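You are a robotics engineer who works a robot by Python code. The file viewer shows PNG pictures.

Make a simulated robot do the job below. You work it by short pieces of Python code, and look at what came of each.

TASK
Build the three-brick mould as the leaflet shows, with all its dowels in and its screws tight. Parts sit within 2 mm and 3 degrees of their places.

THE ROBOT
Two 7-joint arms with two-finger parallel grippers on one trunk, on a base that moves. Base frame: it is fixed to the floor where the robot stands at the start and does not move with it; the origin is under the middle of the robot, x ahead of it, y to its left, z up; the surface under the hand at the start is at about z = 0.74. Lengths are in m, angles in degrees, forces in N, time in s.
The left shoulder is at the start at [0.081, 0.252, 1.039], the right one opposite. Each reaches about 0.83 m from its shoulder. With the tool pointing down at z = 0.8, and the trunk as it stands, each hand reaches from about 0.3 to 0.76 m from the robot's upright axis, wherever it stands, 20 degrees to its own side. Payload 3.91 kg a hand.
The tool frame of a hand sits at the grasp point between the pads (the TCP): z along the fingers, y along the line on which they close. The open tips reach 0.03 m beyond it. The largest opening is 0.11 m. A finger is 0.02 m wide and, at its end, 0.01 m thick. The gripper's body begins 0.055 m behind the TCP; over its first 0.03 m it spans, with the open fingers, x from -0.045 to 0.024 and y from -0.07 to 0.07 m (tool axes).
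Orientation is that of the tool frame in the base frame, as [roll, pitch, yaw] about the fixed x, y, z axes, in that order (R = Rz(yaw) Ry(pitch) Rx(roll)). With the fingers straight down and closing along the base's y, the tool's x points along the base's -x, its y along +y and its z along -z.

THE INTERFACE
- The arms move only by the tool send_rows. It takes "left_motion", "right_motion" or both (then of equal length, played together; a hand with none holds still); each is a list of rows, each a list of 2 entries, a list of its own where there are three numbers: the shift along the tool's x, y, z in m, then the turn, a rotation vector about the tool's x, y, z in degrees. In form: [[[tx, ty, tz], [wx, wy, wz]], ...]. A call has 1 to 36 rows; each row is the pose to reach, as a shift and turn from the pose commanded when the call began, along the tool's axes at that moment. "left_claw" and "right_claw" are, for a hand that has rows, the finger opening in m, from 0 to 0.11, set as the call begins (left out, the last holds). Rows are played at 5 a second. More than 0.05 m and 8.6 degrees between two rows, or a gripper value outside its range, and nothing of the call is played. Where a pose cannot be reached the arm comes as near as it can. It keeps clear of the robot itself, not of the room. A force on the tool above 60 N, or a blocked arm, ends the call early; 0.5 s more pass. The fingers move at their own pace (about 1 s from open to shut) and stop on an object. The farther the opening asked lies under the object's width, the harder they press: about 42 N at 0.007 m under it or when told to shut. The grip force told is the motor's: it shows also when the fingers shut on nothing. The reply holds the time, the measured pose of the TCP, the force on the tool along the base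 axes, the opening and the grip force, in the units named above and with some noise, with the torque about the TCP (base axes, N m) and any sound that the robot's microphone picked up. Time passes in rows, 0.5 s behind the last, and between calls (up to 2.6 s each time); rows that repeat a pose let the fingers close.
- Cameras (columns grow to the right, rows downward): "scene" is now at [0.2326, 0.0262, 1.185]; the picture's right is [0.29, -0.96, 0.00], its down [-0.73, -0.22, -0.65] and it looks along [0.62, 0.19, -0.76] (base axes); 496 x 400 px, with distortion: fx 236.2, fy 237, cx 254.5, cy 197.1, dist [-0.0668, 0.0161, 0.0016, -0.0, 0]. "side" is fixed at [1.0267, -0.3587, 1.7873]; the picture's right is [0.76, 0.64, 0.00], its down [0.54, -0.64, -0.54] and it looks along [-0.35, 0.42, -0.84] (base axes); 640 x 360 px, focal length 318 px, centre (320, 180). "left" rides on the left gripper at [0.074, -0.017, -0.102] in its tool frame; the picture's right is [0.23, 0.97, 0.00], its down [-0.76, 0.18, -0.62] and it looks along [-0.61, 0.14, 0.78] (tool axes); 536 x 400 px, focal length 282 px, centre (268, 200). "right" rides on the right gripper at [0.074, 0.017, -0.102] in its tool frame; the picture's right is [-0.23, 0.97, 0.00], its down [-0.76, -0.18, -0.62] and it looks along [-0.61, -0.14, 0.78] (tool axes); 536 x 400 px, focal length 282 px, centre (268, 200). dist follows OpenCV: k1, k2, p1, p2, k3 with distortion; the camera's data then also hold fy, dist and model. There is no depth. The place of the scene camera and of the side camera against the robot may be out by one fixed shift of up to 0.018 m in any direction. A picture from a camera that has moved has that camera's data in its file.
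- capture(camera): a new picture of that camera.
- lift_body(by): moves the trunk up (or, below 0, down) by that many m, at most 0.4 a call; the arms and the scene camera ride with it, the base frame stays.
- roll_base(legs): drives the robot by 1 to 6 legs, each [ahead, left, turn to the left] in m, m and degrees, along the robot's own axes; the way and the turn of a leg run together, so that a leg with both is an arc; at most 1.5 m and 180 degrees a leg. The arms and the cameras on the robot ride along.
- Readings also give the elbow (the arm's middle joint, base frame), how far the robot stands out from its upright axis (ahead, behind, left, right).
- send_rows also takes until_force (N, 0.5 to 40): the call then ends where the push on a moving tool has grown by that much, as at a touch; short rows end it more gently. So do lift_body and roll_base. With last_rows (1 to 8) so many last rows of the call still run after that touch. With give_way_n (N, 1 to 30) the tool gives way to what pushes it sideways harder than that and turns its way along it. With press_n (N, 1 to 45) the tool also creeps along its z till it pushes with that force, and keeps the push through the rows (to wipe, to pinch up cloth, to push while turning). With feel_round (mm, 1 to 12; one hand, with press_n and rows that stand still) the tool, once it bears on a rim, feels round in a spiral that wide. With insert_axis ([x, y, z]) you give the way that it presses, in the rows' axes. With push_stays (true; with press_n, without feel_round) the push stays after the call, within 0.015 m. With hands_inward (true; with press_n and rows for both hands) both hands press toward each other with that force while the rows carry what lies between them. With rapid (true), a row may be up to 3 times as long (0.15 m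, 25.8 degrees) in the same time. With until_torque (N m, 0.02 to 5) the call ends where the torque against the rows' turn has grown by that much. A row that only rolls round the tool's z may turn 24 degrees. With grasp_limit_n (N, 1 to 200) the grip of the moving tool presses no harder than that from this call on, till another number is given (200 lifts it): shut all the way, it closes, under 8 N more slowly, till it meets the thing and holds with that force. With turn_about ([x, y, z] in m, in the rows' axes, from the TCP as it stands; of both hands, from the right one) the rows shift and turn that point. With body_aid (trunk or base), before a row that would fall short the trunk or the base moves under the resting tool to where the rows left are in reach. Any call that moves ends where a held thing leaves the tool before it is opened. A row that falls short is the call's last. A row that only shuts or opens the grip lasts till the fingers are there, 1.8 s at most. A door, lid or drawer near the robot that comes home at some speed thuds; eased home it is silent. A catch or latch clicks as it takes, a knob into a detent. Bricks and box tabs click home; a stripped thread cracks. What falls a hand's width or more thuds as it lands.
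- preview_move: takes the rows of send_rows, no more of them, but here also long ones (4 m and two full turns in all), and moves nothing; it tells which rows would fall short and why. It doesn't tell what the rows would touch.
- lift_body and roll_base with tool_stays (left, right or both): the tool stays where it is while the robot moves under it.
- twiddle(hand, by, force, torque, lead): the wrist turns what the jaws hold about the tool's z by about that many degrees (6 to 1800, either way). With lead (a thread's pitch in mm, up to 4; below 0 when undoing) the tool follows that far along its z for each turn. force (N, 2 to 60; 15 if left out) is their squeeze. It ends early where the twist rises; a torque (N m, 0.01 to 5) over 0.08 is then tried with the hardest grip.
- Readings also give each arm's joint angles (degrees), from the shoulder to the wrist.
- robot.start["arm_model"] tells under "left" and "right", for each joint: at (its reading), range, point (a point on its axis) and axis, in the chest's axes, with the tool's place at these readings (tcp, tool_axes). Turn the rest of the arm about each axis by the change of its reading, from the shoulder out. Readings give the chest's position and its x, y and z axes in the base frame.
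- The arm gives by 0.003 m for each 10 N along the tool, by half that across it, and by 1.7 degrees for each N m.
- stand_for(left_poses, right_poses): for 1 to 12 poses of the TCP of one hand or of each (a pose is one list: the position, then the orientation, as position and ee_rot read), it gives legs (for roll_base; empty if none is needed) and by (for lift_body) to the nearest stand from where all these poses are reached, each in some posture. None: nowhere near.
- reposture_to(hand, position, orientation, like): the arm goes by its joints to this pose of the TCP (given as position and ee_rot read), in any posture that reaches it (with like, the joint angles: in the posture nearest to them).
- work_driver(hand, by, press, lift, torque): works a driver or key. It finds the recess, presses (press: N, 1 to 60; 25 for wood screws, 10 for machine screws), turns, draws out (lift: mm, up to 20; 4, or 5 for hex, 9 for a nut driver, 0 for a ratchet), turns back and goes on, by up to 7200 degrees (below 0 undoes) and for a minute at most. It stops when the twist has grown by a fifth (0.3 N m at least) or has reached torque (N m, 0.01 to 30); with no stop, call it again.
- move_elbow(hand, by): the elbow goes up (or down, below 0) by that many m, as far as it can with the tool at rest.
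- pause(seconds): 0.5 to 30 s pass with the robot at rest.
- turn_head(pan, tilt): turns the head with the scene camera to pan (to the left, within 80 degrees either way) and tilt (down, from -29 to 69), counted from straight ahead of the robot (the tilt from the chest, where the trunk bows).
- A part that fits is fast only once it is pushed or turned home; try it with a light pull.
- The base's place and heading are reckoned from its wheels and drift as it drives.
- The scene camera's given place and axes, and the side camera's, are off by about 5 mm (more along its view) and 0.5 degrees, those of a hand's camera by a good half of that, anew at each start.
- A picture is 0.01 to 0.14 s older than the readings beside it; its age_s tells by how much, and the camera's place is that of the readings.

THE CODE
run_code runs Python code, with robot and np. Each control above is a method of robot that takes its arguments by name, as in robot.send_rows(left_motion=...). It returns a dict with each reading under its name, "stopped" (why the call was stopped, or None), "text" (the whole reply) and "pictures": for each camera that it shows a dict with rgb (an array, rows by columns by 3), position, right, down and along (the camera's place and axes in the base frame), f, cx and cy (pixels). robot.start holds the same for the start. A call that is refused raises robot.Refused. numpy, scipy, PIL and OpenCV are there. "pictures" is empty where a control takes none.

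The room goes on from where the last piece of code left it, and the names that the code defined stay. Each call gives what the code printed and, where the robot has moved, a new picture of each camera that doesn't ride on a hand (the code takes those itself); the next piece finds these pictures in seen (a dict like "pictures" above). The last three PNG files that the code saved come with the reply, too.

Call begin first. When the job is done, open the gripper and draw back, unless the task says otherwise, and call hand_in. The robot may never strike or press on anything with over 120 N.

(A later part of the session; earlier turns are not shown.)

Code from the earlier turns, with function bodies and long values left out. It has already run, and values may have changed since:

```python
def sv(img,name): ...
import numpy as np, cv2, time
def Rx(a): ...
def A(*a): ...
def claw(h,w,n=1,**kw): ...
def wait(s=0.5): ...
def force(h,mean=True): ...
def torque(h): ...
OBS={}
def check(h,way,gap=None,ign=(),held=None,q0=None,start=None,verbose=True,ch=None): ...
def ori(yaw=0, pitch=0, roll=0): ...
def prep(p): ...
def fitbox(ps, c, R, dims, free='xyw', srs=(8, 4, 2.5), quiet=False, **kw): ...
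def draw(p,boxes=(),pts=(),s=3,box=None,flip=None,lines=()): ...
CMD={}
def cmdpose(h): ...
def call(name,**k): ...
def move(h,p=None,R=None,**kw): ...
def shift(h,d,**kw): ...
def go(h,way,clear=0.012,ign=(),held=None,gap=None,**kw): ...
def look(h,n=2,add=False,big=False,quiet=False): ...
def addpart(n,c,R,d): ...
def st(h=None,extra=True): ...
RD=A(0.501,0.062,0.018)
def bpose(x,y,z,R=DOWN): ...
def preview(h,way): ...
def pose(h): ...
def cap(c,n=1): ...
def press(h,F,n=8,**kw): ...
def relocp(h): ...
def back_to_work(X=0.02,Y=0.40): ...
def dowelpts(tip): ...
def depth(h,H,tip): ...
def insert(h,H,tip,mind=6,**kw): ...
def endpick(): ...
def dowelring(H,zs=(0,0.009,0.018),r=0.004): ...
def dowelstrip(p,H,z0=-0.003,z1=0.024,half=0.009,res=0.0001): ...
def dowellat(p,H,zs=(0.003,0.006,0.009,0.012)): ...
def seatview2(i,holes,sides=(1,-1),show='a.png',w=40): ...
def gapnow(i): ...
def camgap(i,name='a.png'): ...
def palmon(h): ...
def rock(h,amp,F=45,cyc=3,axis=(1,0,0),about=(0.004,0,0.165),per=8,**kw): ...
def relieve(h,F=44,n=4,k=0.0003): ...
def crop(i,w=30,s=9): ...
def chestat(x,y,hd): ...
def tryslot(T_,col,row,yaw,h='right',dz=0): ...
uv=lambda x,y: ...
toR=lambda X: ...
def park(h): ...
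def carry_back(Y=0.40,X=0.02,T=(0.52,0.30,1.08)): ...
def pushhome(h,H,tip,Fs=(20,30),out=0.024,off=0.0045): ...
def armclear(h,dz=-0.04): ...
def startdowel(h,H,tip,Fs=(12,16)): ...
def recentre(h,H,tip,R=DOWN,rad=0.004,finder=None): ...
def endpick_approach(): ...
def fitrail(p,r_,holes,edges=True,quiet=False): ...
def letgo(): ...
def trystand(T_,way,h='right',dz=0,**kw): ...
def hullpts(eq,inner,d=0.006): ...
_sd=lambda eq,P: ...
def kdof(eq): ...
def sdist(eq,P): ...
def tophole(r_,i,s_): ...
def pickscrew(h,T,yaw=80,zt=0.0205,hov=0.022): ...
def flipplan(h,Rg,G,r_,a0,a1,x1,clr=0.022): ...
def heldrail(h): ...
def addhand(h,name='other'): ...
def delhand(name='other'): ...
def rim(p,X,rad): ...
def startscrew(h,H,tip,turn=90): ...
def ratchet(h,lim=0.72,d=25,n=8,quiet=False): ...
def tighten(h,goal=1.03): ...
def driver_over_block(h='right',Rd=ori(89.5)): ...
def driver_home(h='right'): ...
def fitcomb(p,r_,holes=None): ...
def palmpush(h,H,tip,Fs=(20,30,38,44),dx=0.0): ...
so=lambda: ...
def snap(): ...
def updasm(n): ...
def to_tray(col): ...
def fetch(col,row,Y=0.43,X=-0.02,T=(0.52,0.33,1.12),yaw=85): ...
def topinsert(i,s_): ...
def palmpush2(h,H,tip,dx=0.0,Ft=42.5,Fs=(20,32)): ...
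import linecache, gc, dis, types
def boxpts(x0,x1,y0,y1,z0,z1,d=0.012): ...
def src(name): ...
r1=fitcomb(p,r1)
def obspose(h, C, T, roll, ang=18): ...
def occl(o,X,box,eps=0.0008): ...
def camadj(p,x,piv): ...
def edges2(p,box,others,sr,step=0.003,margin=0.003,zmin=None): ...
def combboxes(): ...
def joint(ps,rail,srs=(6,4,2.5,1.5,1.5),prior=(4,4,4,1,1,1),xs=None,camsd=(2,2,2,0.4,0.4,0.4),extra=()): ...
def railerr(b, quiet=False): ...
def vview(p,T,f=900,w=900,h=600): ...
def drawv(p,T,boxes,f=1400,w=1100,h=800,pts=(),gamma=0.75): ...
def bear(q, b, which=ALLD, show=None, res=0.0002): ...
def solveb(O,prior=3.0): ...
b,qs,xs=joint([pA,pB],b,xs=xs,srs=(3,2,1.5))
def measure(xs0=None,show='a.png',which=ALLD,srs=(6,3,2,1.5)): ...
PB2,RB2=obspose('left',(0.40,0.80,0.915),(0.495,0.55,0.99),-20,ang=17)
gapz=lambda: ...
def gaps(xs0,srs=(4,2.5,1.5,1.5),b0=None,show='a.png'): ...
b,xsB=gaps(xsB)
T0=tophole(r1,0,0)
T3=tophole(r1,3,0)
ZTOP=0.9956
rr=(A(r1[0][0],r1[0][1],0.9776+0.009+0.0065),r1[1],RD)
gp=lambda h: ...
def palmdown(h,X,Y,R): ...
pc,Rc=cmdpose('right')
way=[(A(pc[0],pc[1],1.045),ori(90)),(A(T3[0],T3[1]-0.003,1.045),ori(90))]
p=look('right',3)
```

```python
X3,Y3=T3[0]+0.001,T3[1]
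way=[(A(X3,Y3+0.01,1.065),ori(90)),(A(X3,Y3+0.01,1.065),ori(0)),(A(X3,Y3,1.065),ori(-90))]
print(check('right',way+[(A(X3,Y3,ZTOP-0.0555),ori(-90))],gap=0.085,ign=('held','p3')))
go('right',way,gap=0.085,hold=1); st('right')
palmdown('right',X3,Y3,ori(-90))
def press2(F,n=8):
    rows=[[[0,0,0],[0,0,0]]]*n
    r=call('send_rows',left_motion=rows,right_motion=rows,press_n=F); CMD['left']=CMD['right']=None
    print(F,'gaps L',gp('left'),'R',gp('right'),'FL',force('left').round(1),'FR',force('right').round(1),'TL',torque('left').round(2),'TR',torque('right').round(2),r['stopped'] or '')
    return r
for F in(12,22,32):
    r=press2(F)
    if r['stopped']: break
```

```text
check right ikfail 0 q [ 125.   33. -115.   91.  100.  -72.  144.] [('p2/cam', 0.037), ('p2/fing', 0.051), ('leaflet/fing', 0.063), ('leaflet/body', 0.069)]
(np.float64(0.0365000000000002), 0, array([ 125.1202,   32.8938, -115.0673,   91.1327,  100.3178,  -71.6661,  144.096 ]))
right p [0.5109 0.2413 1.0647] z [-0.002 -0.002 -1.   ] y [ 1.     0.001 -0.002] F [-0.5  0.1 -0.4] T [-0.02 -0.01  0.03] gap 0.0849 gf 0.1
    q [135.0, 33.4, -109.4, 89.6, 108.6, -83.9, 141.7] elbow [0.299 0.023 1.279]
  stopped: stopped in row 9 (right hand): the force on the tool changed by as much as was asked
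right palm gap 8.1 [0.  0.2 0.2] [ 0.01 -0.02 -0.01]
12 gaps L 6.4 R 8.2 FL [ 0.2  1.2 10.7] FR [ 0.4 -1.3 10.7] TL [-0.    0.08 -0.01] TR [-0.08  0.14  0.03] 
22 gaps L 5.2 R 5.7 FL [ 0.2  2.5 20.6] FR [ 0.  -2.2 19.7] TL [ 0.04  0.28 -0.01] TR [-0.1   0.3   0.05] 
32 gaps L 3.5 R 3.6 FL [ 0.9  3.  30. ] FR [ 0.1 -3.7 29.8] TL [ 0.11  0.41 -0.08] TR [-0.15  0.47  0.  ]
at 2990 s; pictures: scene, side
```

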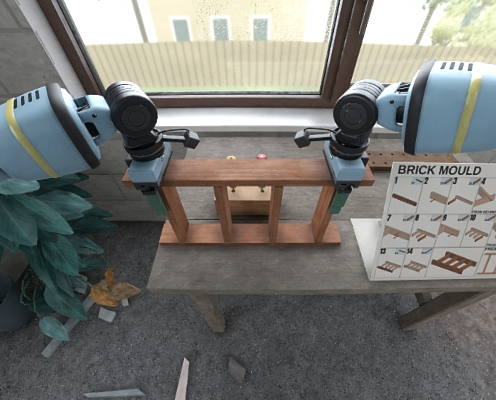

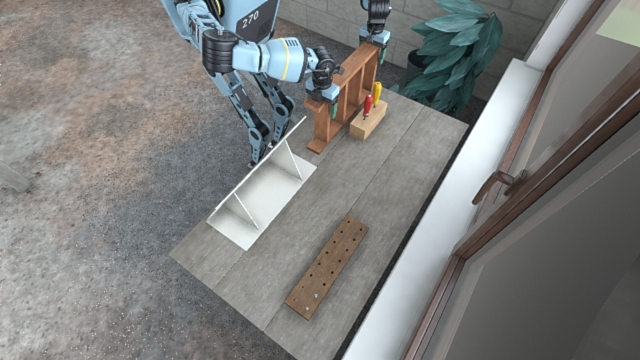

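```python
def rep(tag=''): print(tag,'gaps L',gp('left'),'R',gp('right'),'FL',force('left').round(1),'FR',force('right').round(1),'TL',torque('left').round(2),'TR',torque('right').round(2))
def pr(h,F,n=7):
    r=call('send_rows',**{h+'_motion':[[[0,0,0],[0,0,0]]]*n},press_n=F); CMD[h]=None; rep(h+str(F))
    if r['stopped']: print(r['stopped']); raise RuntimeError('stopped')
pr('left',45); pr('left',33,5); pr('right',45); pr('right',33,5)
```

```text
left45 gaps L 2.6 R 3.5 FL [-1.   5.2 42.1] FR [ 2.1 -3.8 31.1] TL [ 0.05  0.6  -0.04] TR [-0.24  0.54  0.01]
left33 gaps L 2.6 R 3.5 FL [ 0.1  4.6 34.5] FR [ 0.6 -3.8 31. ] TL [ 0.02  0.47 -0.04] TR [-0.25  0.5   0.06]
right45 gaps L 2.6 R 2.2 FL [ 2.3  3.9 32.5] FR [-1.2 -5.9 42.2] TL [ 0.1   0.52 -0.07] TR [-0.21  0.58  0.06]
right33 gaps L 2.6 R 2.2 FL [ 0.8  3.7 32.8] FR [-0.3 -4.7 34.4] TL [ 0.15  0.5  -0.03] TR [-0.13  0.45  0.09]
at 2996 s; pictures: scene, side
```

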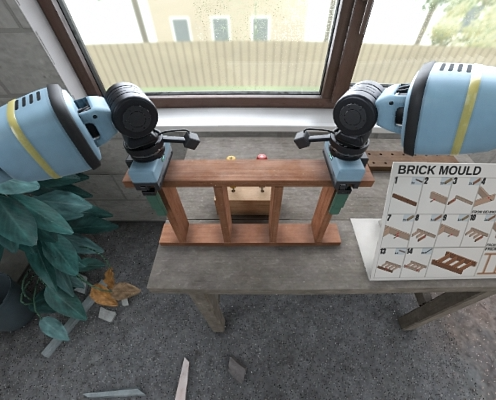

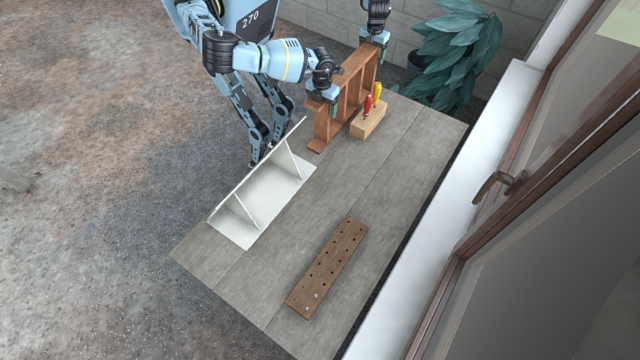

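```python
for k in range(2):
    pr('right',24,5); pr('left',45,10); pr('left',24,5); pr('right',45,10)
pr('right',30,5)
```

```text
right24 gaps L 2.6 R 2.2 FL [-1.3  4.  33. ] FR [ 1.5 -3.1 24.8] TL [ 0.14  0.48 -0.02] TR [-0.08  0.46  0.07]
left45 gaps L 2.5 R 2.2 FL [-2.6  5.2 43.7] FR [ 3.6 -2.6 24.4] TL [ 0.14  0.48 -0.04] TR [-0.11  0.41  0.  ]
left24 gaps L 2.6 R 2.2 FL [ 0.  3. 27.] FR [ 0.2 -3.1 25.1] TL [ 0.07  0.43 -0.02] TR [-0.11  0.39  0.01]
right45 gaps L 2.6 R 2.0 FL [ 3.7  2.3 24.8] FR [-2.8 -6.5 43.2] TL [ 0.13  0.37 -0.04] TR [-0.11  0.52  0.07]
right24 gaps L 2.6 R 2.0 FL [ 0.6  2.5 24.9] FR [-0.5 -3.5 26.5] TL [ 0.08  0.39 -0.03] TR [-0.13  0.38  0.05]
left45 gaps L 2.5 R 2.1 FL [-2.2  5.1 43. ] FR [ 3.3 -3.1 24.9] TL [ 0.15  0.57 -0.07] TR [-0.07  0.44  0.04]
left24 gaps L 2.5 R 2.0 FL [-0.   2.8 26.5] FR [ 0.  -3.  25.1] TL [ 0.11  0.43 -0.02] TR [-0.12  0.43  0.04]
right45 gaps L 2.5 R 2.0 FL [ 3.6  2.5 24.7] FR [-2.9 -6.5 43. ] TL [ 0.13  0.45 -0.04] TR [-0.12  0.58  0.07]
right30 gaps L 2.5 R 2.0 FL [ 1.6  2.4 24.9] FR [-1.4 -4.6 32.2] TL [0.11 0.38 0.  ] TR [-0.09  0.46  0.05]
at 3011 s; pictures: scene, side
```

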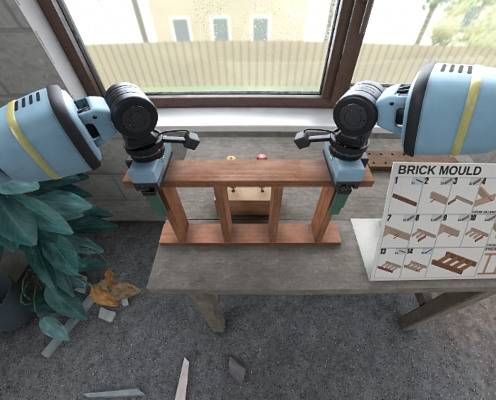

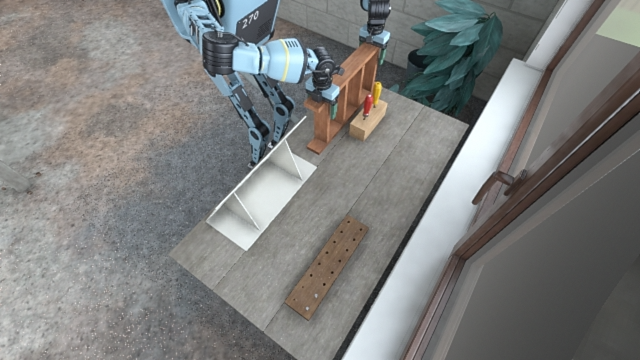

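```python
r=press2(38,6)
if not r['stopped']: r=press2(45,9)
r=press2(25,6)
```

```text
38 gaps L 2.5 R 1.9 FL [ 1.1  4.  36.3] FR [ 0.1 -5.  37.1] TL [ 0.15  0.55 -0.09] TR [-0.16  0.53  0.05] 
45 gaps L 2.4 R 1.9 FL [ 1.3  4.8 44.2] FR [ 0.2 -6.  44. ] TL [ 0.21  0.71 -0.08] TR [-0.23  0.69  0.08] 
25 gaps L 2.5 R 1.9 FL [ 0.4  3.3 27.6] FR [-0.2 -3.8 27.9] TL [ 0.11  0.43 -0.03] TR [-0.08  0.41  0.07]
at 3016 s; pictures: scene, side
```

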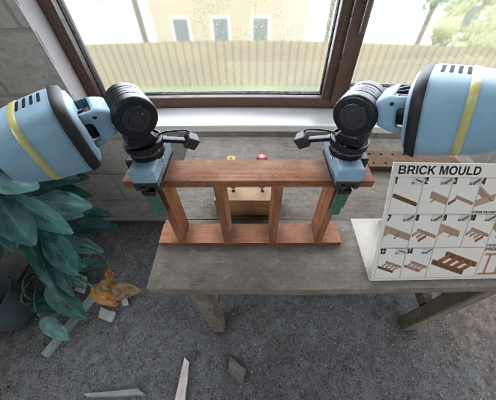

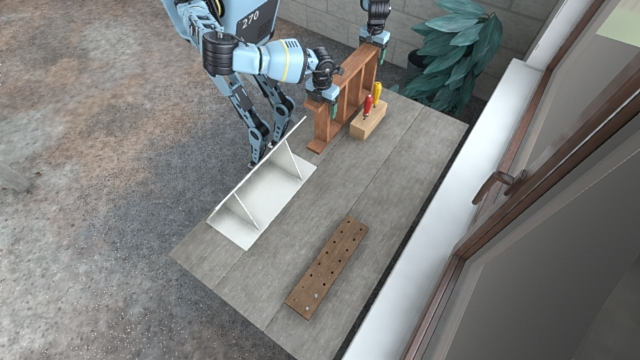

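```python
r=press2(4,8)
pc,Rc=pose('left'); move('left',A(pc[0],pc[1],1.07),ori(90),step=0.012)
delhand(); addhand('right'); rr=(A(r1[0][0],r1[0][1],0.9776+0.009),r1[1],RD); addpart('held',*rr)
PC,RC=obspose('left',(0.33,0.72,0.9776),(0.495,0.56,0.9776),-25,ang=16)
way=[(A(0.47,0.70,1.10),ori(90)),(A(0.42,0.78,1.08),Rx(-45)@ori(70)),(A(0.37,0.72,0.97),RC),(PC,RC)]
print(check('left',way,gap=0.0)); print(preview('left',way)); go('left',way,claw=0.0,hold=2)
p=cap('left',5); b,qs,xs=joint([p],(rr[0]+A(0,0,0.001),rr[1],RD),srs=(5,3,2,1.5),prior=(0.5,0.5,3,0.5,0.5,0.1)); railerr(b)
sv(drawv(qs[0],A(0.49,0.54,0.9776),[],f=1300,w=1400,h=500,gamma=0.7),'a.png'); sv(drawv(qs[0],A(0.49,0.61,0.9776),[],f=3000,w=1200,h=500,gamma=0.7),'b.png')
```

```text
4 gaps L 2.5 R 2.0 FL [-0.7  0.9  6.7] FR [-0.5 -1.5  6.9] TL [ 0.03  0.09 -0.02] TR [-0.01  0.11 -0.01] 
  !! left off its aim by [-0.1  0.6 -4.6] 0.1 F [-0.1  0.4  0.1]
  check left ikfail 18 q [ 102.   55. -140.  126.  104.   76.  162.] [('held/fing', 0.045), ('piece/fing', 0.049), ('held/body', 0.086), ('piece/body', 0.087)]
(np.float64(0.04474285714285675), 18, array([ 101.8921,   54.6575, -139.5377,  125.6419,  104.4075,   75.7595,  162.3015]))
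left hand would fall short: row 6, 7, 8, 9, 10 (row 6: joint 3, 5 at its end (1 is at the shoulder); short by 0.008 m and 6.0 degrees; another posture of the arm reaches the last pose; with body_aid the robot looks for a place from which the rows are in reach)
  check left ikfail 18 q [ 102.   55. -140.  126.  104.   76.  162.] [('piece/fing', 0.027), ('held/fing', 0.038), ('p1/fing', 0.078), ('held/body', 0.086)]
left hand would fall short: row 6, 7, 8, 9, 10 (row 6: joint 3, 5 at its end (1 is at the shoulder); short by 0.008 m and 6.0 degrees; another posture of the arm reaches the last pose; with body_aid the robot looks for a place from which the rows are in reach)
Traceback (most recent call last):
  File "code277", line 6, in <module>
    print(check('left',way,gap=0.0)); print(preview('left',way)); go('left',way,claw=0.0,hold=2)
                                                                  ~~^^^^^^^^^^^^^^^^^^^^^^^^^^^^
RuntimeError: path not clear
at 3021 s; pictures: scene, side
```

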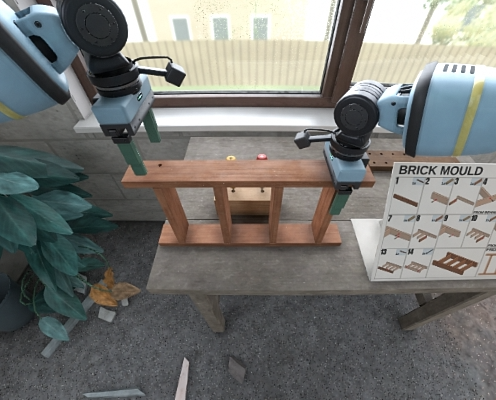

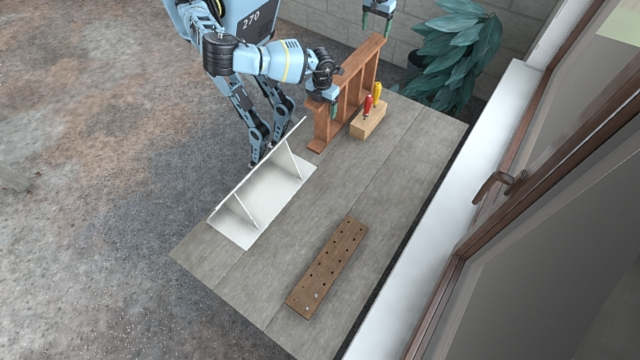

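```python
_,RB0=obspose('left',(0.42,0.83,0.965),(0.49,0.55,0.985),-45,ang=15)
way=[(A(0.50,0.70,1.10),ori(60)),(A(0.50,0.80,1.13),ori(10)),(A(0.43,0.82,1.10),ori(20)),(A(0.396,0.78,1.02),RB0),(A(0.38,0.70,0.96),RB0),(PC,RC)]
print(check('left',way,gap=0.085)); print(preview('left',way)); go('left',way,claw=0.0,hold=2)
p=cap('left',5); b,qs,xs=joint([p],(rr[0]+A(0,0,0.001),rr[1],RD),srs=(5,3,2,1.5),prior=(0.5,0.5,3,0.5,0.5,0.1)); railerr(b)
sv(drawv(qs[0],A(0.49,0.54,0.9776),[],f=1300,w=1400,h=500,gamma=0.7),'a.png'); sv(drawv(qs[0],A(0.49,0.61,0.9776),[],f=3000,w=1200,h=500,gamma=0.7),'b.png')
```

```text
check left ikfail 0 q [  3.  28. -11. 126. 134.  -7.  96.] [('piece/fing', 0.027), ('held/fing', 0.04), ('held/body', 0.074), ('plant/arm', 0.078)]
(np.float64(0.02694982433137655), 0, array([  3.0759,  27.6392, -10.7081, 125.6403, 134.1134,  -6.7766,  96.0484]))
every row is in reach
  joint: n [(0, 0, 283), (0, 2, 116), (0, 3, 79), (0, 4, 111), (0, 5, 60)] med 0.16 
   dy [-13.47   0.02  -0.31   0.    -0.02  -0.17  -3.82  -1.01   0.14   0.     0.01   0.4 ] 
   sd [0.62 0.6  2.17 0.12 0.6  0.17]
   hole-dowel 0: [-12.9   0.1  18.7]  3: [-14.    0.1  18.7]  roll 0.02
at 3033 s; pictures: scene, side, a.png, b.png
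```

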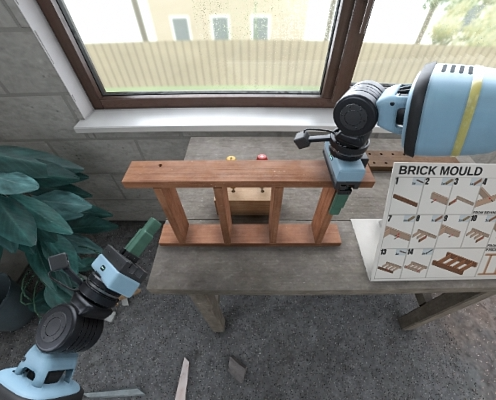

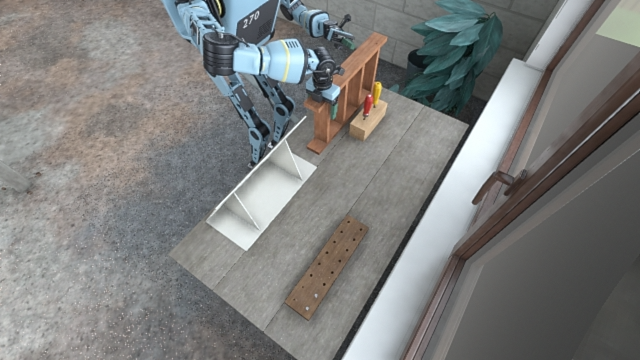

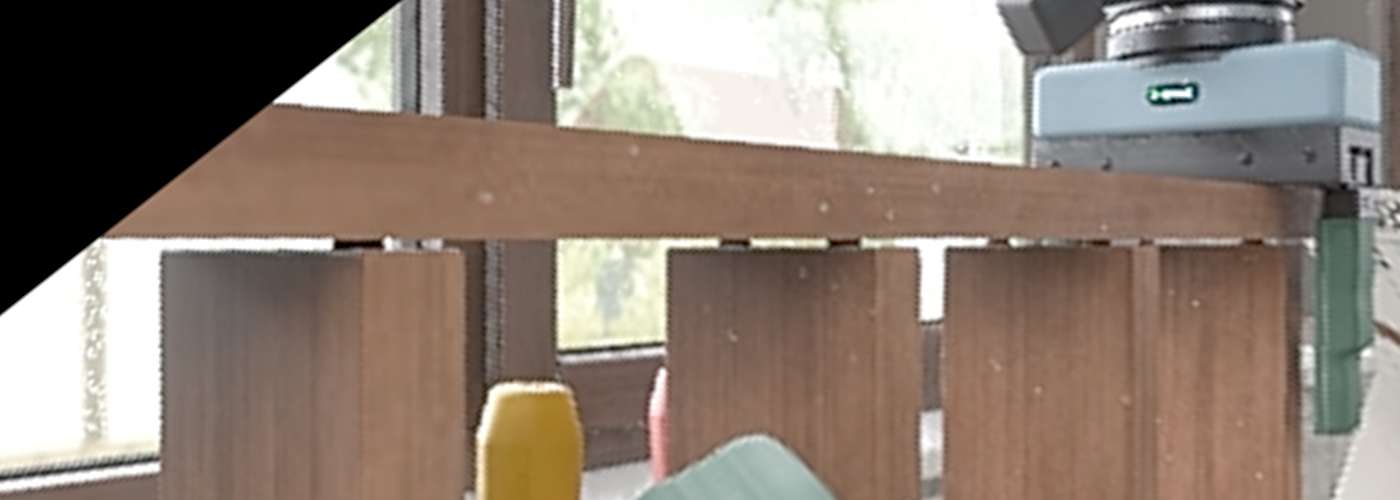

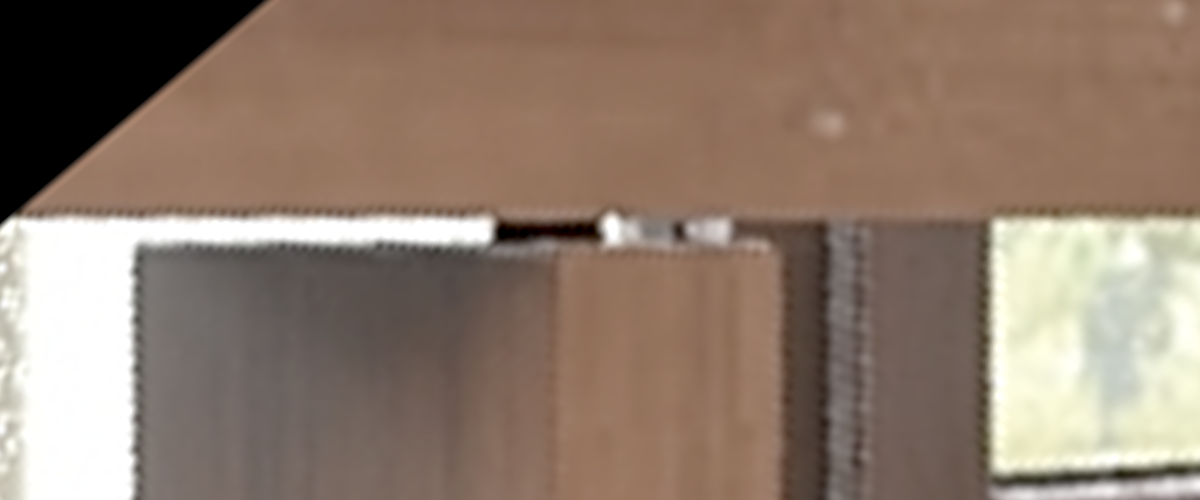

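```python
YC=r1[0][1]
way=[(A(0.38,0.70,0.96),RB0),(A(0.40,0.77,0.98),RB2),(A(0.43,0.78,1.08),Rx(-45)@ori(70)),(A(0.49,0.68,1.10),ori(90)),(A(T0[0]-0.001,YC+0.229,1.06),ori(90))]
print(check('left',way,gap=0.085)); go('left',way,claw=0.085,gap=0.085,hold=1)
palmdown('left',T0[0]-0.001,YC+0.229,ori(90)); shift('left',[0,0,0.004],hold=1)
delhand(); addhand('left')
CMD['right']=None; pc,Rc=cmdpose('right')
way=[(A(X3,pc[1],ZTOP-0.0555+0.02),ori(-90)),(A(X3,YC-0.226,ZTOP-0.0555+0.02),ori(-90))]
print(check('right',way+[(A(X3,YC-0.226,ZTOP-0.0555),ori(-90))],gap=0.085,ign=('held','p3')))
go('right',way,gap=0.085,ign=('held','p3'),hold=1); palmdown('right',X3,YC-0.226,ori(-90))
pr('right',30,7); pr('right',45,12)
```

```text
check left ikfail 0 q [ 104.   37.  -64.   91.   83. -111.  141.] [('piece/fing', 0.029), ('held/fing', 0.034), ('plant/arm', 0.067), ('held/body', 0.074)]
(np.float64(0.028796734649996214), 0, array([ 103.962 ,   37.0988,  -64.0472,   91.1843,   83.0015, -110.6706,  141.4357]))
  stopped: stopped in row 17 (left hand): the force on the tool changed by as much as was asked
left palm gap 1.8 [-0.  -0.3 -0.1] [-0.02  0.01 -0.01]
  check right ikfail 0 q [ 123.   39. -113.   92.   98.  -73.  140.] [('leaflet/body', 0.027), ('leaflet/arm', 0.035), ('p2/cam', 0.047), ('leaflet/fing', 0.062)]
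(np.float64(0.02723386703268349), 0, array([ 123.4332,   38.5342, -113.4964,   91.7568,   98.1918,  -73.1427,  140.038 ]))
  stopped: stopped in row 18 (right hand): the force on the tool changed by as much as was asked
right palm gap 2.2 [ 0.1 -0.2  0.6] [-0.05 -0.02 -0.04]
right30 gaps L 6.2 R 2.0 FL [ 0.1 -0.  -0. ] FR [-2.4 -4.4 24.1] TL [ 0.   -0.01 -0.01] TR [-0.    0.36  0.03]
right45 gaps L 6.7 R -0.1 FL [-0.   0.1 -0.2] FR [-5.2 -8.1 43.1] TL [0.02 0.01 0.05] TR [-0.01  0.47  0.06]
at 3063 s; pictures: scene, side
```

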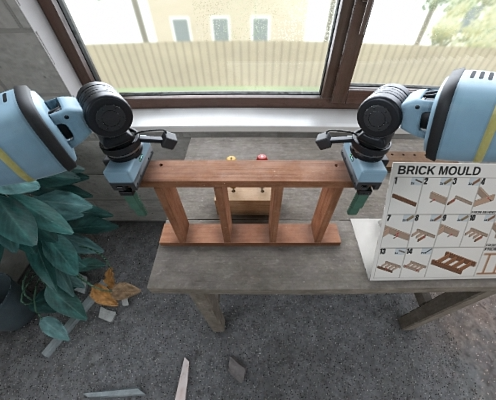

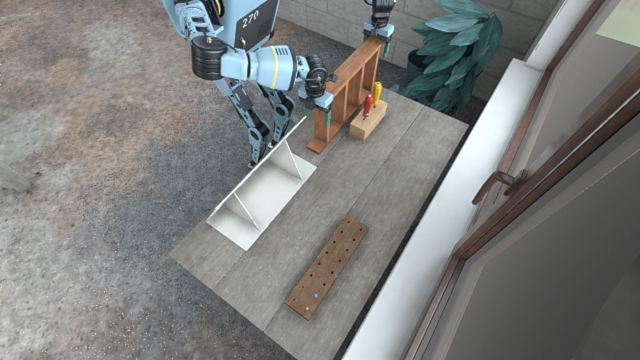

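```python
pr('right',3,8)
pc,Rc=cmdpose('left'); r=move('left',A(pc[0],pc[1],ZTOP-0.0555-0.003),Rc,step=0.001,until_force=3); rep('touch')
pr('left',30,7); pr('left',45,12); pr('left',3,9); pr('right',30,6); pr('right',45,10); pr('right',3,9)
```

```text
right3 gaps L 6.9 R 0.0 FL [-0.1  0.2  0.1] FR [-1.3 -2.2  9.4] TL [ 0.   -0.01  0.06] TR [0.13 0.13 0.07]
  stopped: stopped in row 7 (left hand): the force on the tool changed by as much as was asked
touch gaps L 3.3 R 0.4 FL [ 0.7  0.1 -0.7] FR [-0.1 -0.2  0.2] TL [ 0.03 -0.   -0.05] TR [0.02 0.01 0.01]
left30 gaps L 1.8 R 0.0 FL [-1.9  2.8 23.1] FR [-0.1 -0.   0.3] TL [ 0.05  0.4  -0.02] TR [ 0.01 -0.02 -0.02]
left45 gaps L -0.4 R 2.8 FL [-4.2  6.2 43.1] FR [ 0.7 -0.   1.4] TL [-0.01  0.56 -0.04] TR [-0.02  0.   -0.02]
left3 gaps L -0.3 R 1.4 FL [-0.4  1.4  9. ] FR [-0.9 -0.2  2.1] TL [-0.1   0.04  0.01] TR [-0.01  0.02 -0.01]
right30 gaps L -0.6 R 1.2 FL [1.7 0.3 3.5] FR [-2.2 -4.  24.4] TL [-0.12  0.1   0.07] TR [-0.23  0.29  0.01]
right45 gaps L 1.6 R 1.2 FL [2.  0.3 5.4] FR [-4.3 -7.4 42.9] TL [0.01 0.15 0.05] TR [-0.13  0.44  0.06]
right3 gaps L 1.4 R 1.2 FL [-2.8  0.6  5.7] FR [ 0.4 -2.1  8.2] TL [-0.02  0.   -0.02] TR [-0.07  0.12  0.02]
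at 3078 s; pictures: scene, side
```

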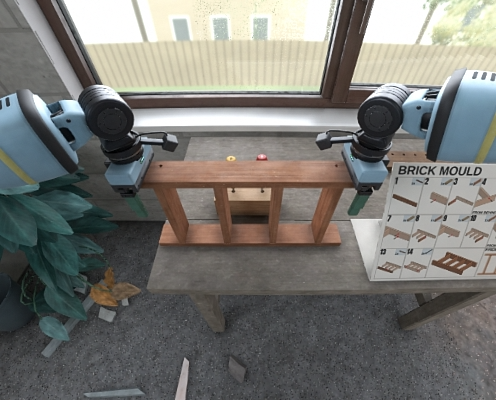

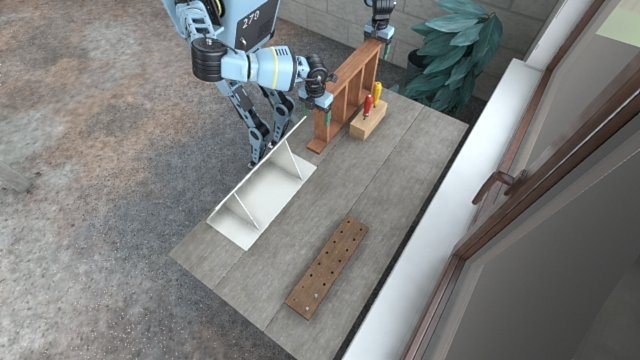

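```python
for k in range(2):
    pr('left',30,5); pr('left',45,12); pr('left',2,11); pr('right',30,5); pr('right',45,12); pr('right',2,11)
def leftaway():
    CMD['left']=None; pc,Rc=pose('left'); move('left',A(pc[0],pc[1],1.07),ori(90),step=0.012,hold=1)
    delhand(); addhand('right')
    way=[(A(0.50,0.70,1.10),ori(60)),(A(0.50,0.80,1.13),ori(10)),(A(0.43,0.82,1.10),ori(20)),(A(0.396,0.78,1.02),RB0),(A(0.38,0.70,0.96),RB0),(PC,RC)]
    go('left',way,claw=0.0,hold=2)
def gapview():
    p=cap('left',5); q=camadj(prep(p),A(-3.8,-1,0,0,0,0.4),None)
    sv(drawv(q,A(0.49,0.51,0.9776),[],f=1500,w=1500,h=500,gamma=0.7),'a.png'); sv(np.vstack([drawv(q,A(0.50,0.61,0.9776),[],f=3000,w=1200,h=300,gamma=0.7),drawv(q,A(0.50,0.35,0.9776),[],f=3000,w=1200,h=300,gamma=0.7)]),'b.png'); return q
leftaway(); q=gapview()
```

```text
left30 gaps L 1.3 R 0.7 FL [-4.4  2.6 24.3] FR [ 2.3 -0.3  4.6] TL [ 0.03  0.29 -0.02] TR [-0.1   0.12  0.05]
left45 gaps L 0.7 R 0.3 FL [-6.2  4.5 43.3] FR [1.7 0.4 3.4] TL [-0.03  0.43 -0.01] TR [-0.08  0.1   0.03]
left2 gaps L 0.8 R 1.9 FL [-0.3  1.   6.9] FR [-1.7 -0.5  5.1] TL [-0.09  0.12  0.05] TR [-0.13  0.03 -0.04]
right30 gaps L 1.0 R 1.8 FL [1.7 0.  3. ] FR [-4.7 -3.9 24.4] TL [-0.07  0.1   0.04] TR [-0.2   0.25 -0.04]
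right45 gaps L 0.0 R 1.4 FL [1.8 0.1 2.8] FR [-7.4 -7.4 43.5] TL [-0.07  0.1  -0.02] TR [-0.17  0.43 -0.01]
right2 gaps L 0.4 R 1.5 FL [-1.9  0.4  4.1] FR [-0.6 -0.9  6.7] TL [-0.01  0.04 -0.03] TR [-0.04  0.07  0.  ]
left30 gaps L 0.4 R 0.2 FL [-2.6  1.4 23.2] FR [ 1.6 -0.1  3.2] TL [ 0.05  0.4  -0.07] TR [-0.09  0.05  0.02]
left45 gaps L 0.0 R 0.8 FL [-4.4  3.6 43.4] FR [1.2 0.2 3.2] TL [ 0.05  0.57 -0.03] TR [-0.09  0.1   0.01]
left2 gaps L 0.1 R 1.0 FL [-0.2  0.7  7.2] FR [-1.2 -0.5  2.7] TL [-0.09 -0.   -0.02] TR [-0.02  0.04 -0.01]
right30 gaps L -0.5 R 0.9 FL [ 0.2 -0.2  0.7] FR [-1.9 -3.3 22.7] TL [0.   0.06 0.02] TR [-0.18  0.36  0.03]
right45 gaps L 1.1 R 0.7 FL [ 0.2 -0.1  0.2] FR [-4.7 -6.6 43.7] TL [ 0.04 -0.05  0.  ] TR [-0.22  0.55  0.05]
right2 gaps L -0.5 R -0.8 FL [-0.1 -0.2  0.5] FR [-0.6 -1.2  6.9] TL [-0.01 -0.01 -0.04] TR [-0.03  0.05 -0.01]
at 3118 s; pictures: scene, side, a.png, b.png
```

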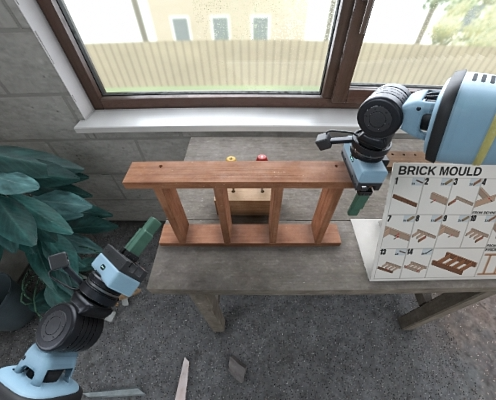

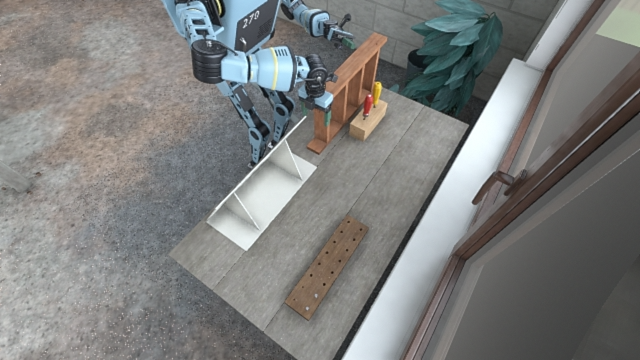

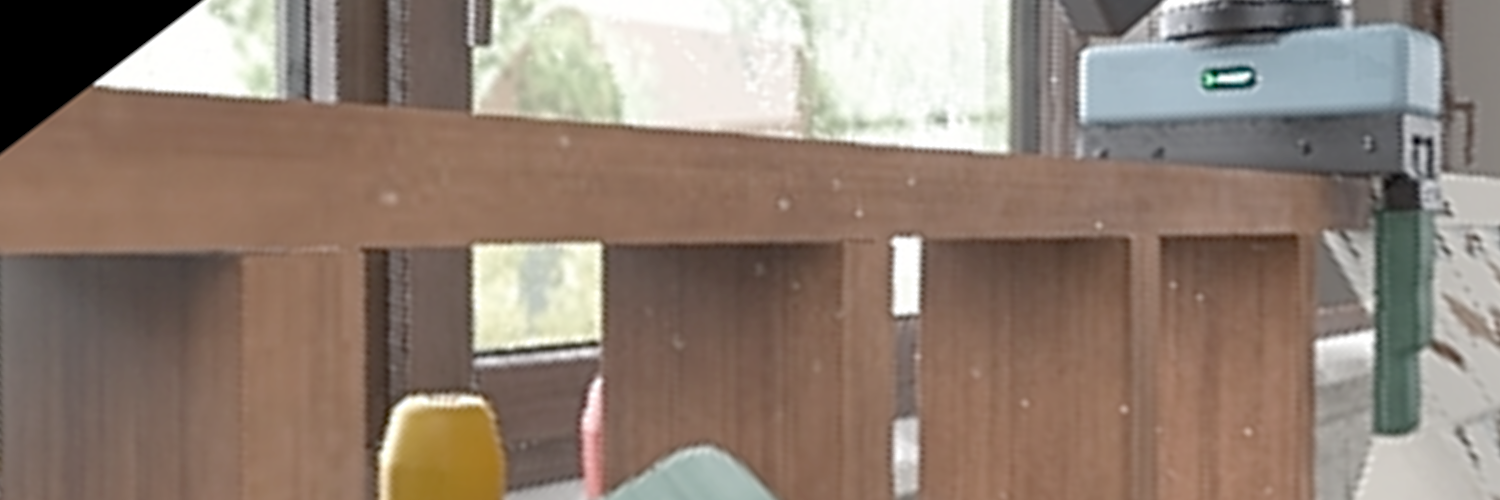

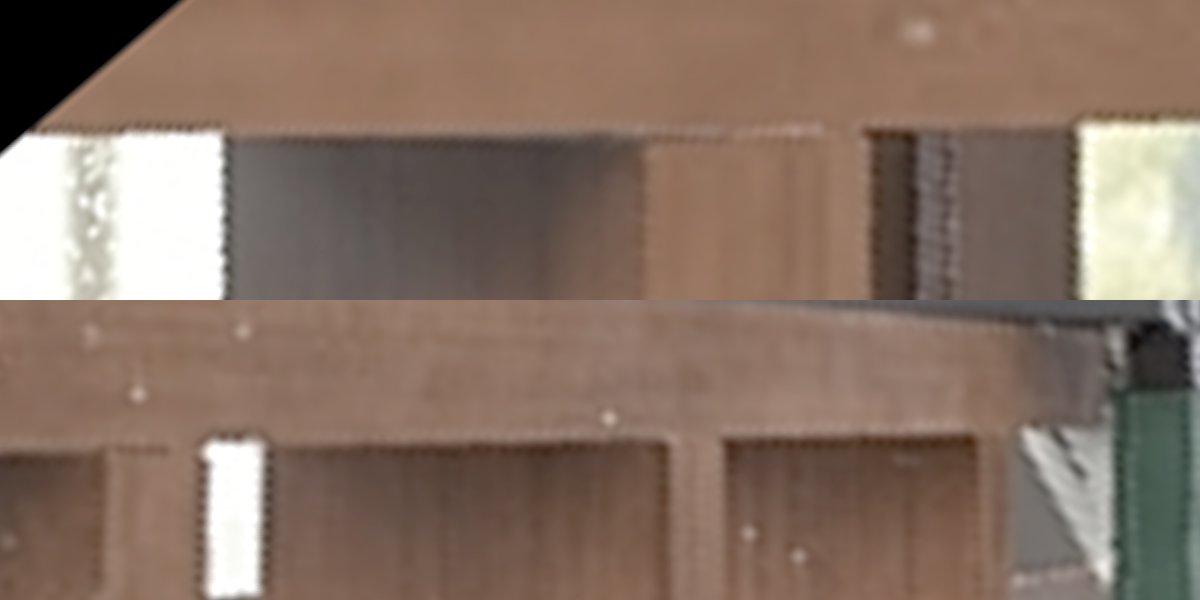

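```python
for n in['pickscrew','startscrew','screwhead','drive','stroke','ratchet','tighten','whitemark','driver_over_block','driver_home','tipat','csink']: print(src(n))
ks=[k for k,v in linecache.cache.items() if k.startswith('code') and len(v)>2 and any(('pickscrew(' in l or 'startscrew(' in l or 'drive(' in l or 'ratchet(' in l or 'whitemark(' in l or 'driver_home(' in l or 'tighten(' in l) for l in v[2])]
print(ks)
```

```text
code193: def pickscrew(h,T,yaw=80,zt=0.0205,hov=0.022):
    Rg=ori(yaw); P=T+A(0,0,zt)
    go(h,[(P+A(0,0,hov+0.02),Rg)],claw=0.024,clear=0.008); move(h,P+A(0,0,hov),Rg,step=0.012,hold=1)
    servo(h,P+A(0,0,hov),Rg,n=3,tol=0.0007)
    r=shift(h,[0,0,-hov],step=0.006,until_force=4,hold=1)
    if r['stopped']: st(h); raise RuntimeError('touched')
    p=look(h,3,quiet=True); tp,tR=p.get('tcpt',p['tcp']); top=tR.T@(T-tp); print('  top in tool',(top*1000).round(1),'n',p.get('locn'))
    claw(h,0,2); st(h,False)
    shift(h,[0,0,0.026],step=0.004); st(h,False); shift(h,[0,0,0.06],step=0.015,hold=2); st(h,False)
    tip=A(top[0],0,top[2]+0.040); p=cap(h,3); tp,tR=p['tcp']
    sv(zoom(p,tp+tR@(tip-A(0,0,0.015)),40,9,pts=[tp+tR@(tip-A(0,0,z)) for z in(0,0.01,0.02,0.03,0.04)]),'a.png')
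    return tip

code205: def startscrew(h,H,tip,turn=90):
    pc,Rc=cmdpose(h); z0=H[2]+tip[2]; lat=Rc@A(tip[0],tip[1],0)
    move(h,A(pc[0],pc[1],z0+0.004),Rc,step=0.006)
    r=path(h,[(A(pc[0],pc[1],z0-0.005),Rc),(A(pc[0],pc[1],z0-0.016)+lat*0.8,Rc),(A(pc[0],pc[1],z0-0.025)+lat,Rc)],step=0.0015,until_force=4)
    d=depth(h,H,tip); print('  touch depth',d,'F',force(h).round(1))
    if d>16:
        press(h,6,5); print('  depth',depth(h,H,tip),force(h).round(1))
        rows=[[[0,0,0],[0,0,turn*k/15]] for k in range(1,16)]+[[[0,0,0],[0,0,turn]]]*2
        r=call('send_rows',**{h+'_motion':rows},press_n=8); CMD[h]=None; print('  turned; depth',depth(h,H,tip),force(h).round(1),torque(h).round(2),r['stopped'])
    p=cap(h,2); sv(zoom(p,H,45,8,pts=[H]),'a.png'); return d

code90: def screwhead(p,X,rad=0.004,dbg=None):
    # disc that is less red than the wood round it
    q_=dict(p); w=woodness(p['rgb']); q_['rgb']=np.clip(w[...,None]*900+20,0,255).astype(np.uint8).repeat(3,2)
    return findhole(q_,X,0.004,half=0.012,dbg=dbg)

code92: def drive(h,by=3600,top=ZT+0.238,**kw):
    kw.setdefault('press',25); kw.setdefault('lift',0)
    t0=time.time(); c0=S['clock']; r=call('work_driver',hand=h,by=by,**kw); print('stopped:',r['stopped'],'wall',round(time.time()-t0),'sim',round(S['clock']-c0)); st()
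    print('tip above rail',round((pose(h)[0][2]-DTIP[2]-top)*1000,1))
    p=cap(h,2); sv(zoom(p,p['tcp'][0]+p['tcp'][1]@DTIP,40,9,pts=[p['tcp'][0]+p['tcp'][1]@DTIP]),'a.png'); return r

code95: def stroke(h,deg,F=25,step=5,**kw):
    n=int(abs(deg)/step); rows=[[[0,0,0],[0,0,deg*k/n]] for k in range(1,n+1)]+[[[0,0,0],[0,0,deg]]]
    r=call('send_rows',**{h+'_motion':rows},press_n=F,turn_about=DTIP.tolist(),**kw); CMD[h]=None
    print('stroke',deg,r['stopped'],'Tz',torque(h)[2].round(2),'other',torque('right' if h=='left' else 'left').round(2),'F',force(h).round(1),'q7',Q(h)[6],'tip',round((pose(h)[0][2]-DTIP[2]-ZT-0.238)*1000,1)); return r

code212: def ratchet(h,lim=0.72,d=25,n=8,quiet=False):
    sg=1 if h=='right' else -1; q0=-75 if h=='right' else 126
    back=sg*(Q(h)[6]-q0)
    while back>10:
        b=min(110,back); stroke(h,-b,F=20,step=10); back-=b
    for k in range(n):
        r=stroke(h,d)
        if abs(torque(h)[2])>lim: return True
        if sg*(Q(h)[6]-q0)>225: break
    return False

code214: def tighten(h,goal=1.03):
    for k in range(8):
        r=stroke(h,5)
        if abs(torque(h)[2])>=goal: break
    T_=abs(torque(h)[2])
    stroke(h,-20,F=10,step=5); press(h,3,5); CMD[h]=None
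    shift(h,[0,0,0.006],step=0.002,hold=1); shift(h,[0,0,0.035],step=0.01,hold=1); st(h,False); return T_

code87: def whitemark(p,X,half=0.008):
    im,ok,s=planepatch(p,X,A(1,0,0),A(0,1,0),half); g=im[...,2].astype(float); w=np.clip(g-(np.median(g)+g.max())/2,0,None)
    w*=np.hypot(s[:,None],s[None,:])<half
    return np.array(X)+A((w.sum(1)@s)/w.sum(),(w.sum(0)@s)/w.sum(),0)

code215: def driver_over_block(h='right',Rd=ori(89.5)):
    Ph=hoverpose(BHOLE,Rd,DTIP,0.022); pc,Rc=cmdpose(h)
    go(h,[(A(pc[0],pc[1],1.17),Rc),(A(0.55,0.29,1.17),Rd),(A(Ph[0],Ph[1],1.16),Rd),(Ph,Rd)],held=HD,ign=('drivers',),clear=0.008); st(h)
    e,Hh=aim(h,BHOLE,Rd,DTIP,n=2,rad=0.005); nudge(h,A(e[0],e[1],0),hold=1)
    e,Hh=aim(h,BHOLE,Rd,DTIP,n=2,rad=0.005,show='a.png'); nudge(h,A(e[0],e[1],0)*0.8,hold=1)

code216: def driver_home(h='right'):
    pc,Rc=cmdpose(h)
    r=move(h,A(pc[0],pc[1],0.877),Rc,step=0.004,until_force=4); st(h,False)
    assert r['stopped'] and pose(h)[0][2]<0.888
    claw(h,0.05,2); pc,Rc=cmdpose(h)
    go(h,[(A(pc[0],pc[1],1.07),Rc)],ign=('drivers',),clear=0.008,step=0.015)

None
code82: def csink(p,X,rad):
    f=findhole(p,X-A(0,0,0.002),0.0021,half=0.012)
    return None if f is None else (f[0]+A(0,0,0.002),f[1],f[2])

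['code87', 'code92', 'code93', 'code94', 'code96', 'code109', 'code193', 'code205', 'code206', 'code209', 'code210', 'code211', 'code212', 'code213', 'code214', 'code216', 'code282']
at 3118 s; pictures: none, as the robot has not moved
```

```python
for k in [192,193,194,203,204,205,206,207,208,209,210,211,212,213,214,215,216]:
    v=linecache.cache.get('code%d'%k)
    if not v: continue
    L=[];skip=False
    for l in v[2]:
        if l.startswith('def '): skip=True; L.append(l.split('(')[0]+' ...\n'); continue
        if skip and l.startswith(' '): continue
        skip=False; L.append(l)
    print('#',k); print(''.join(L))
```

```text
# 192
print(inspect.getsource(unzoom))
hd_,e=tri([(SV[0],*unzoom(SV[0],T,40,8,321,310)),(SV[1],*unzoom(SV[1],T,40,8,323,318))]); print(hd_,e,(hd_-T)*1000)
print(onz(SV[0],*unzoom(SV[0],T,40,8,318,400),TRZ)-T,onz(SV[1],*unzoom(SV[1],T,40,8,327,376),TRZ)-T)
# 193
def pickscrew ...
STIP=pickscrew('right',hd_); print(STIP)
# 194
p=cap('right',3); tp,tR=p['tcp']; Xc=tp+tR@(STIP-A(0,0,0.015))
o,d=ray(p,*unzoom(p,Xc,40,9,331,468)); o=tR.T@(o-tp); d=tR.T@d; STIPm=o+d*(STIP[2]-o[2])/d[2]; print('tip',STIPm)
p=carry_back(Y=0.34,X=-0.02,T=(0.52,0.22,1.12))
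r1=fitbox([p],*r1,'xyw',srs=(5,2.5)); updasm(4); sv(draw(p,boxes=[r1]+[sub(r1,i) for i in range(4)],s=2),'a.png')
go('right',[bpose(0.45,-0.25,1.13)]); st()
# 203
r=shift('left',[0,0,-0.028],step=0.002,until_force=6); wait(0.5); st('left',False)
for k in range(3):
    if force('left')[2]<-2.5: nudge('left',A(0,0,-0.0008),hold=2); wait(0.5); st('left',False)
p=look('right',3); r1=fitbox([p],A(0.5045,0.4243,ZT+0.229),rn[1],RD,'xyw',srs=(6,3)); updasm(4)
H=railhole(r1,3,-1,-0.009); print(H, csink(p,H,0))
def addhand ...
def delhand ...
addhand('left')
H=hoverhole('right',H,STIPm,finder=csink,up_=0.022); st('right')
# 204
STIPm=A(0.0003,0.0018,0.0602)
def rim ...
p=cap('right',3); dbg=[]; print(findhole(p,A(0.493,0.239,0.9773),0.0042,half=0.013,dbg=dbg)); sv(dbg[0],'b.png')
H=recentre('right',A(0.493,0.239,0.9773),STIPm,finder=rim)
# 205
def startscrew ...
startscrew('right',H,STIPm); st()
# 206
press('right',2,3); claw('right',0.024,2); CMD['right']=None
pc,Rc=cmdpose('right'); move('right',pc+A(0,0,0.06),Rc,step=0.012)
SH=A(H[0],H[1],H[2]+0.019); addbox('screw',SH[0]-.004,SH[0]+.004,SH[1]-.004,SH[1]+.004,H[2],SH[2])
Rd=ori(89.5); DTOPP=A(0.6218,0.3905,0.9357)
go('right',[(A(0.52,0.25,1.10),ori(-20)),(A(0.58,0.30,1.10),ori(40)),(A(0.622,0.37,1.07),Rd),(A(0.622,0.39,1.0),Rd)],claw=0.05); st('right')
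p=look('right',3); m=whitemark(p,DTOPP); print(m)
sv(zoom(p,DTOPP-A(0,0,0.03),70,5,pts=[DTOPP,m,BHOLE]),'a.png')
print(check('right',[(A(0.622,0.391,0.8835),Rd)],ign=('drivers',)))
# 207
Rd=ori(89.5,0,-0.8); Pg=A(0.6213,0.3913,0.8835)
servo('right',Pg-Rd[:,2]*0.10,Rd,n=2)
pc,Rc=cmdpose('right'); r=move('right',pc+Rd[:,2]*0.10,Rc,step=0.006,until_force=4); st('right',False)
p=look('right',2); print(p.get('tcpt'))
claw('right',0,2); wait(0.5); st('right',False); DRG2=(cmdpose('right'),pose('right'))
pc,Rc=cmdpose('right'); r=move('right',pc-Rd[:,2]*0.10,Rc,step=0.006,hold=2); st('right',False)
p=cap('right',3); tp,tR=p['tcp']; DT0=A(0,0,0.1371)
sv(zoom(p,tp+tR@DT0,30,12,pts=[tp+tR@DT0,tp+tR@A(0,0,0.12),tp+tR@A(0,0,0.10)]),'a.png'); pdr=p
# 208
tp,tR=pdr['tcp']; o,d=ray(pdr,*unzoom(pdr,tp+tR@DT0,30,12,354,349)); o=tR.T@(o-tp); d=tR.T@d; DTIP=o+d*(0.1371-o[2])/d[2]; print(DTIP)
HD=np.vstack([boxpts(-.015,.015,-.014,.014,-.05,.06),boxpts(-.003,0.003,-.003,.003,.06,.137,0.01)])
Rs=ori(70); Ph=hoverpose(SH,Rs,DTIP,0.035)
pc,Rc=cmdpose('right')
go('right',[(A(pc[0],pc[1],1.165),Rc)],held=HD,ign=('drivers',),clear=0.008)
go('right',[(A(0.55,0.29,1.175),Rs),(Ph+A(0,0,0.008),Rs),(Ph,Rs)],held=HD,clear=0.008); st('right')
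e,SH=aim('right',SH,Rs,DTIP,n=2,finder=screwhead,show='a.png')
# 209
nudge('right',A(e[0],e[1],0),hold=1); e,SH=aim('right',SH,Rs,DTIP,n=2,finder=screwhead,show='b.png')
pc,Rc=cmdpose('right'); move('right',A(pc[0]+e[0]*0.8,pc[1]+e[1]*0.8,SH[2]+DTIP[2]+0.006),Rc,step=0.006,hold=2); st('right',False)
r=drive('right',by=3000,torque=0.58)
# 210
nudge('left',A(0,0,-0.0012),hold=2); st('left',False)
upright('right'); r=drive('right',by=1100,torque=0.58)
# 211
upright('right'); r=drive('right',by=1100,torque=0.58)
# 212
def ratchet ...
h='right'; press(h,20,6); st(h,False)
done=ratchet(h)
p=cap(h,2); sv(zoom(p,p['tcp'][0]+p['tcp'][1]@DTIP,40,9),'a.png')
# 213
for k in range(5):
    done=ratchet(h,lim=0.66,d=20,n=10)
    if done: break
p=cap(h,2); sv(zoom(p,p['tcp'][0]+p['tcp'][1]@DTIP,40,9),'a.png')
# 214
def tighten ...
print('final torque',tighten(h))
p=cap(h,3); X=A(SH[0],SH[1],ZT+0.238); sv(zoom(p,X,40,9),'a.png')
# 215
OBS.pop('screw',None)
def driver_over_block ...
driver_over_block()
# 216
def driver_home ...
driver_home()
go('right',[(A(0.57,0.28,1.11),ori(45)),bpose(0.45,-0.25,1.17)]); delhand()
for k in ASM: OBS.pop(k,None)
shift('left',[0,0,0.022],step=0.005,hold=2); st('left',False)
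slide(-0.03,0.36,tool_stays='left'); print(base())
rn=heldrail('left'); tp=pose('left')
_,way,HB=flipplan('left',tp[1],tp[0],rn,180,90,0.475)
print(check('left',way,held=HB)); print(preview('left',way))
at 3118 s; pictures: none, as the robot has not moved
```

```python
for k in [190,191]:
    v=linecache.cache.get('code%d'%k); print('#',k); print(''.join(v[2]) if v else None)
OBS.pop('held',None); delhand()
def updall():
    updasm(4); global rtop; rtop=(r1[0]+A(0,0,0.238),r1[1],RD); addpart('r2top',*rtop)
updall()
CMD['right']=None; pc,Rc=pose('right'); move('right',A(pc[0],pc[1],1.06),ori(-90),step=0.012)
go('right',[(A(0.51,0.25,1.11),ori(-45)),(A(0.52,0.30,1.12),ori(0))]); addhand('right')
way=[(A(0.38,0.70,0.96),RB0),(A(0.396,0.78,1.02),RB0),(A(0.43,0.82,1.10),ori(20)),bpose(0.40,0.33,1.12)]
go('left',way,claw=0.05); delhand()
p=relocp('right'); rt=fitbox([p],*rtop,'xyw',srs=(5,2.5)); st()
sv(draw(p,boxes=[rt],s=2),'a.png')
```

```text
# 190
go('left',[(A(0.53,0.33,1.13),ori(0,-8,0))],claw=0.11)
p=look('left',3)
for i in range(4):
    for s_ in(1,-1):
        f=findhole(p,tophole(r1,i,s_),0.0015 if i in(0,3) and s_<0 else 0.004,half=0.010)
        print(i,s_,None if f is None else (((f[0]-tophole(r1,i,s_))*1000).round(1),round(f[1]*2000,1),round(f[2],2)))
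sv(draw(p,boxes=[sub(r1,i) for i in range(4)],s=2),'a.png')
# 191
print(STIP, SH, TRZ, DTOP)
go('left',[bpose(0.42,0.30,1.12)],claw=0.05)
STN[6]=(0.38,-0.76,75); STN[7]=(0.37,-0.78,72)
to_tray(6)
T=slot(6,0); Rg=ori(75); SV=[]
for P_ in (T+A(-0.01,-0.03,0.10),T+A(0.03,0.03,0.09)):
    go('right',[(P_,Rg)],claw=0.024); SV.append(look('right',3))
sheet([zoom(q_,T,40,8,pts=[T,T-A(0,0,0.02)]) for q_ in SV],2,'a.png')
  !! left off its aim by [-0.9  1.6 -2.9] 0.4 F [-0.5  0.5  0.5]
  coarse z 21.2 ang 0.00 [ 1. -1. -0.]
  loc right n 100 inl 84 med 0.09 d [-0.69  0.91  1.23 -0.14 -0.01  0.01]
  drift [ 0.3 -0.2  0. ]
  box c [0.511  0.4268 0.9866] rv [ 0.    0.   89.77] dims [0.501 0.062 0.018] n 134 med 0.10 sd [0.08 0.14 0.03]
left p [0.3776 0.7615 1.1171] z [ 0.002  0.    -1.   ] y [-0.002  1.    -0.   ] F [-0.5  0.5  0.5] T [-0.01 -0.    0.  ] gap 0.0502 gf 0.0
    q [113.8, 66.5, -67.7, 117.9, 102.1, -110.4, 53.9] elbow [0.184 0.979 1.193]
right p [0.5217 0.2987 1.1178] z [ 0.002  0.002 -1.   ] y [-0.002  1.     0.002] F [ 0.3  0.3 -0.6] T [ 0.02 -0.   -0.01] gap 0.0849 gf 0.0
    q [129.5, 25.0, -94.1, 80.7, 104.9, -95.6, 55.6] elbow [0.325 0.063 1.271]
at 3135 s; pictures: scene, side, a.png
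```

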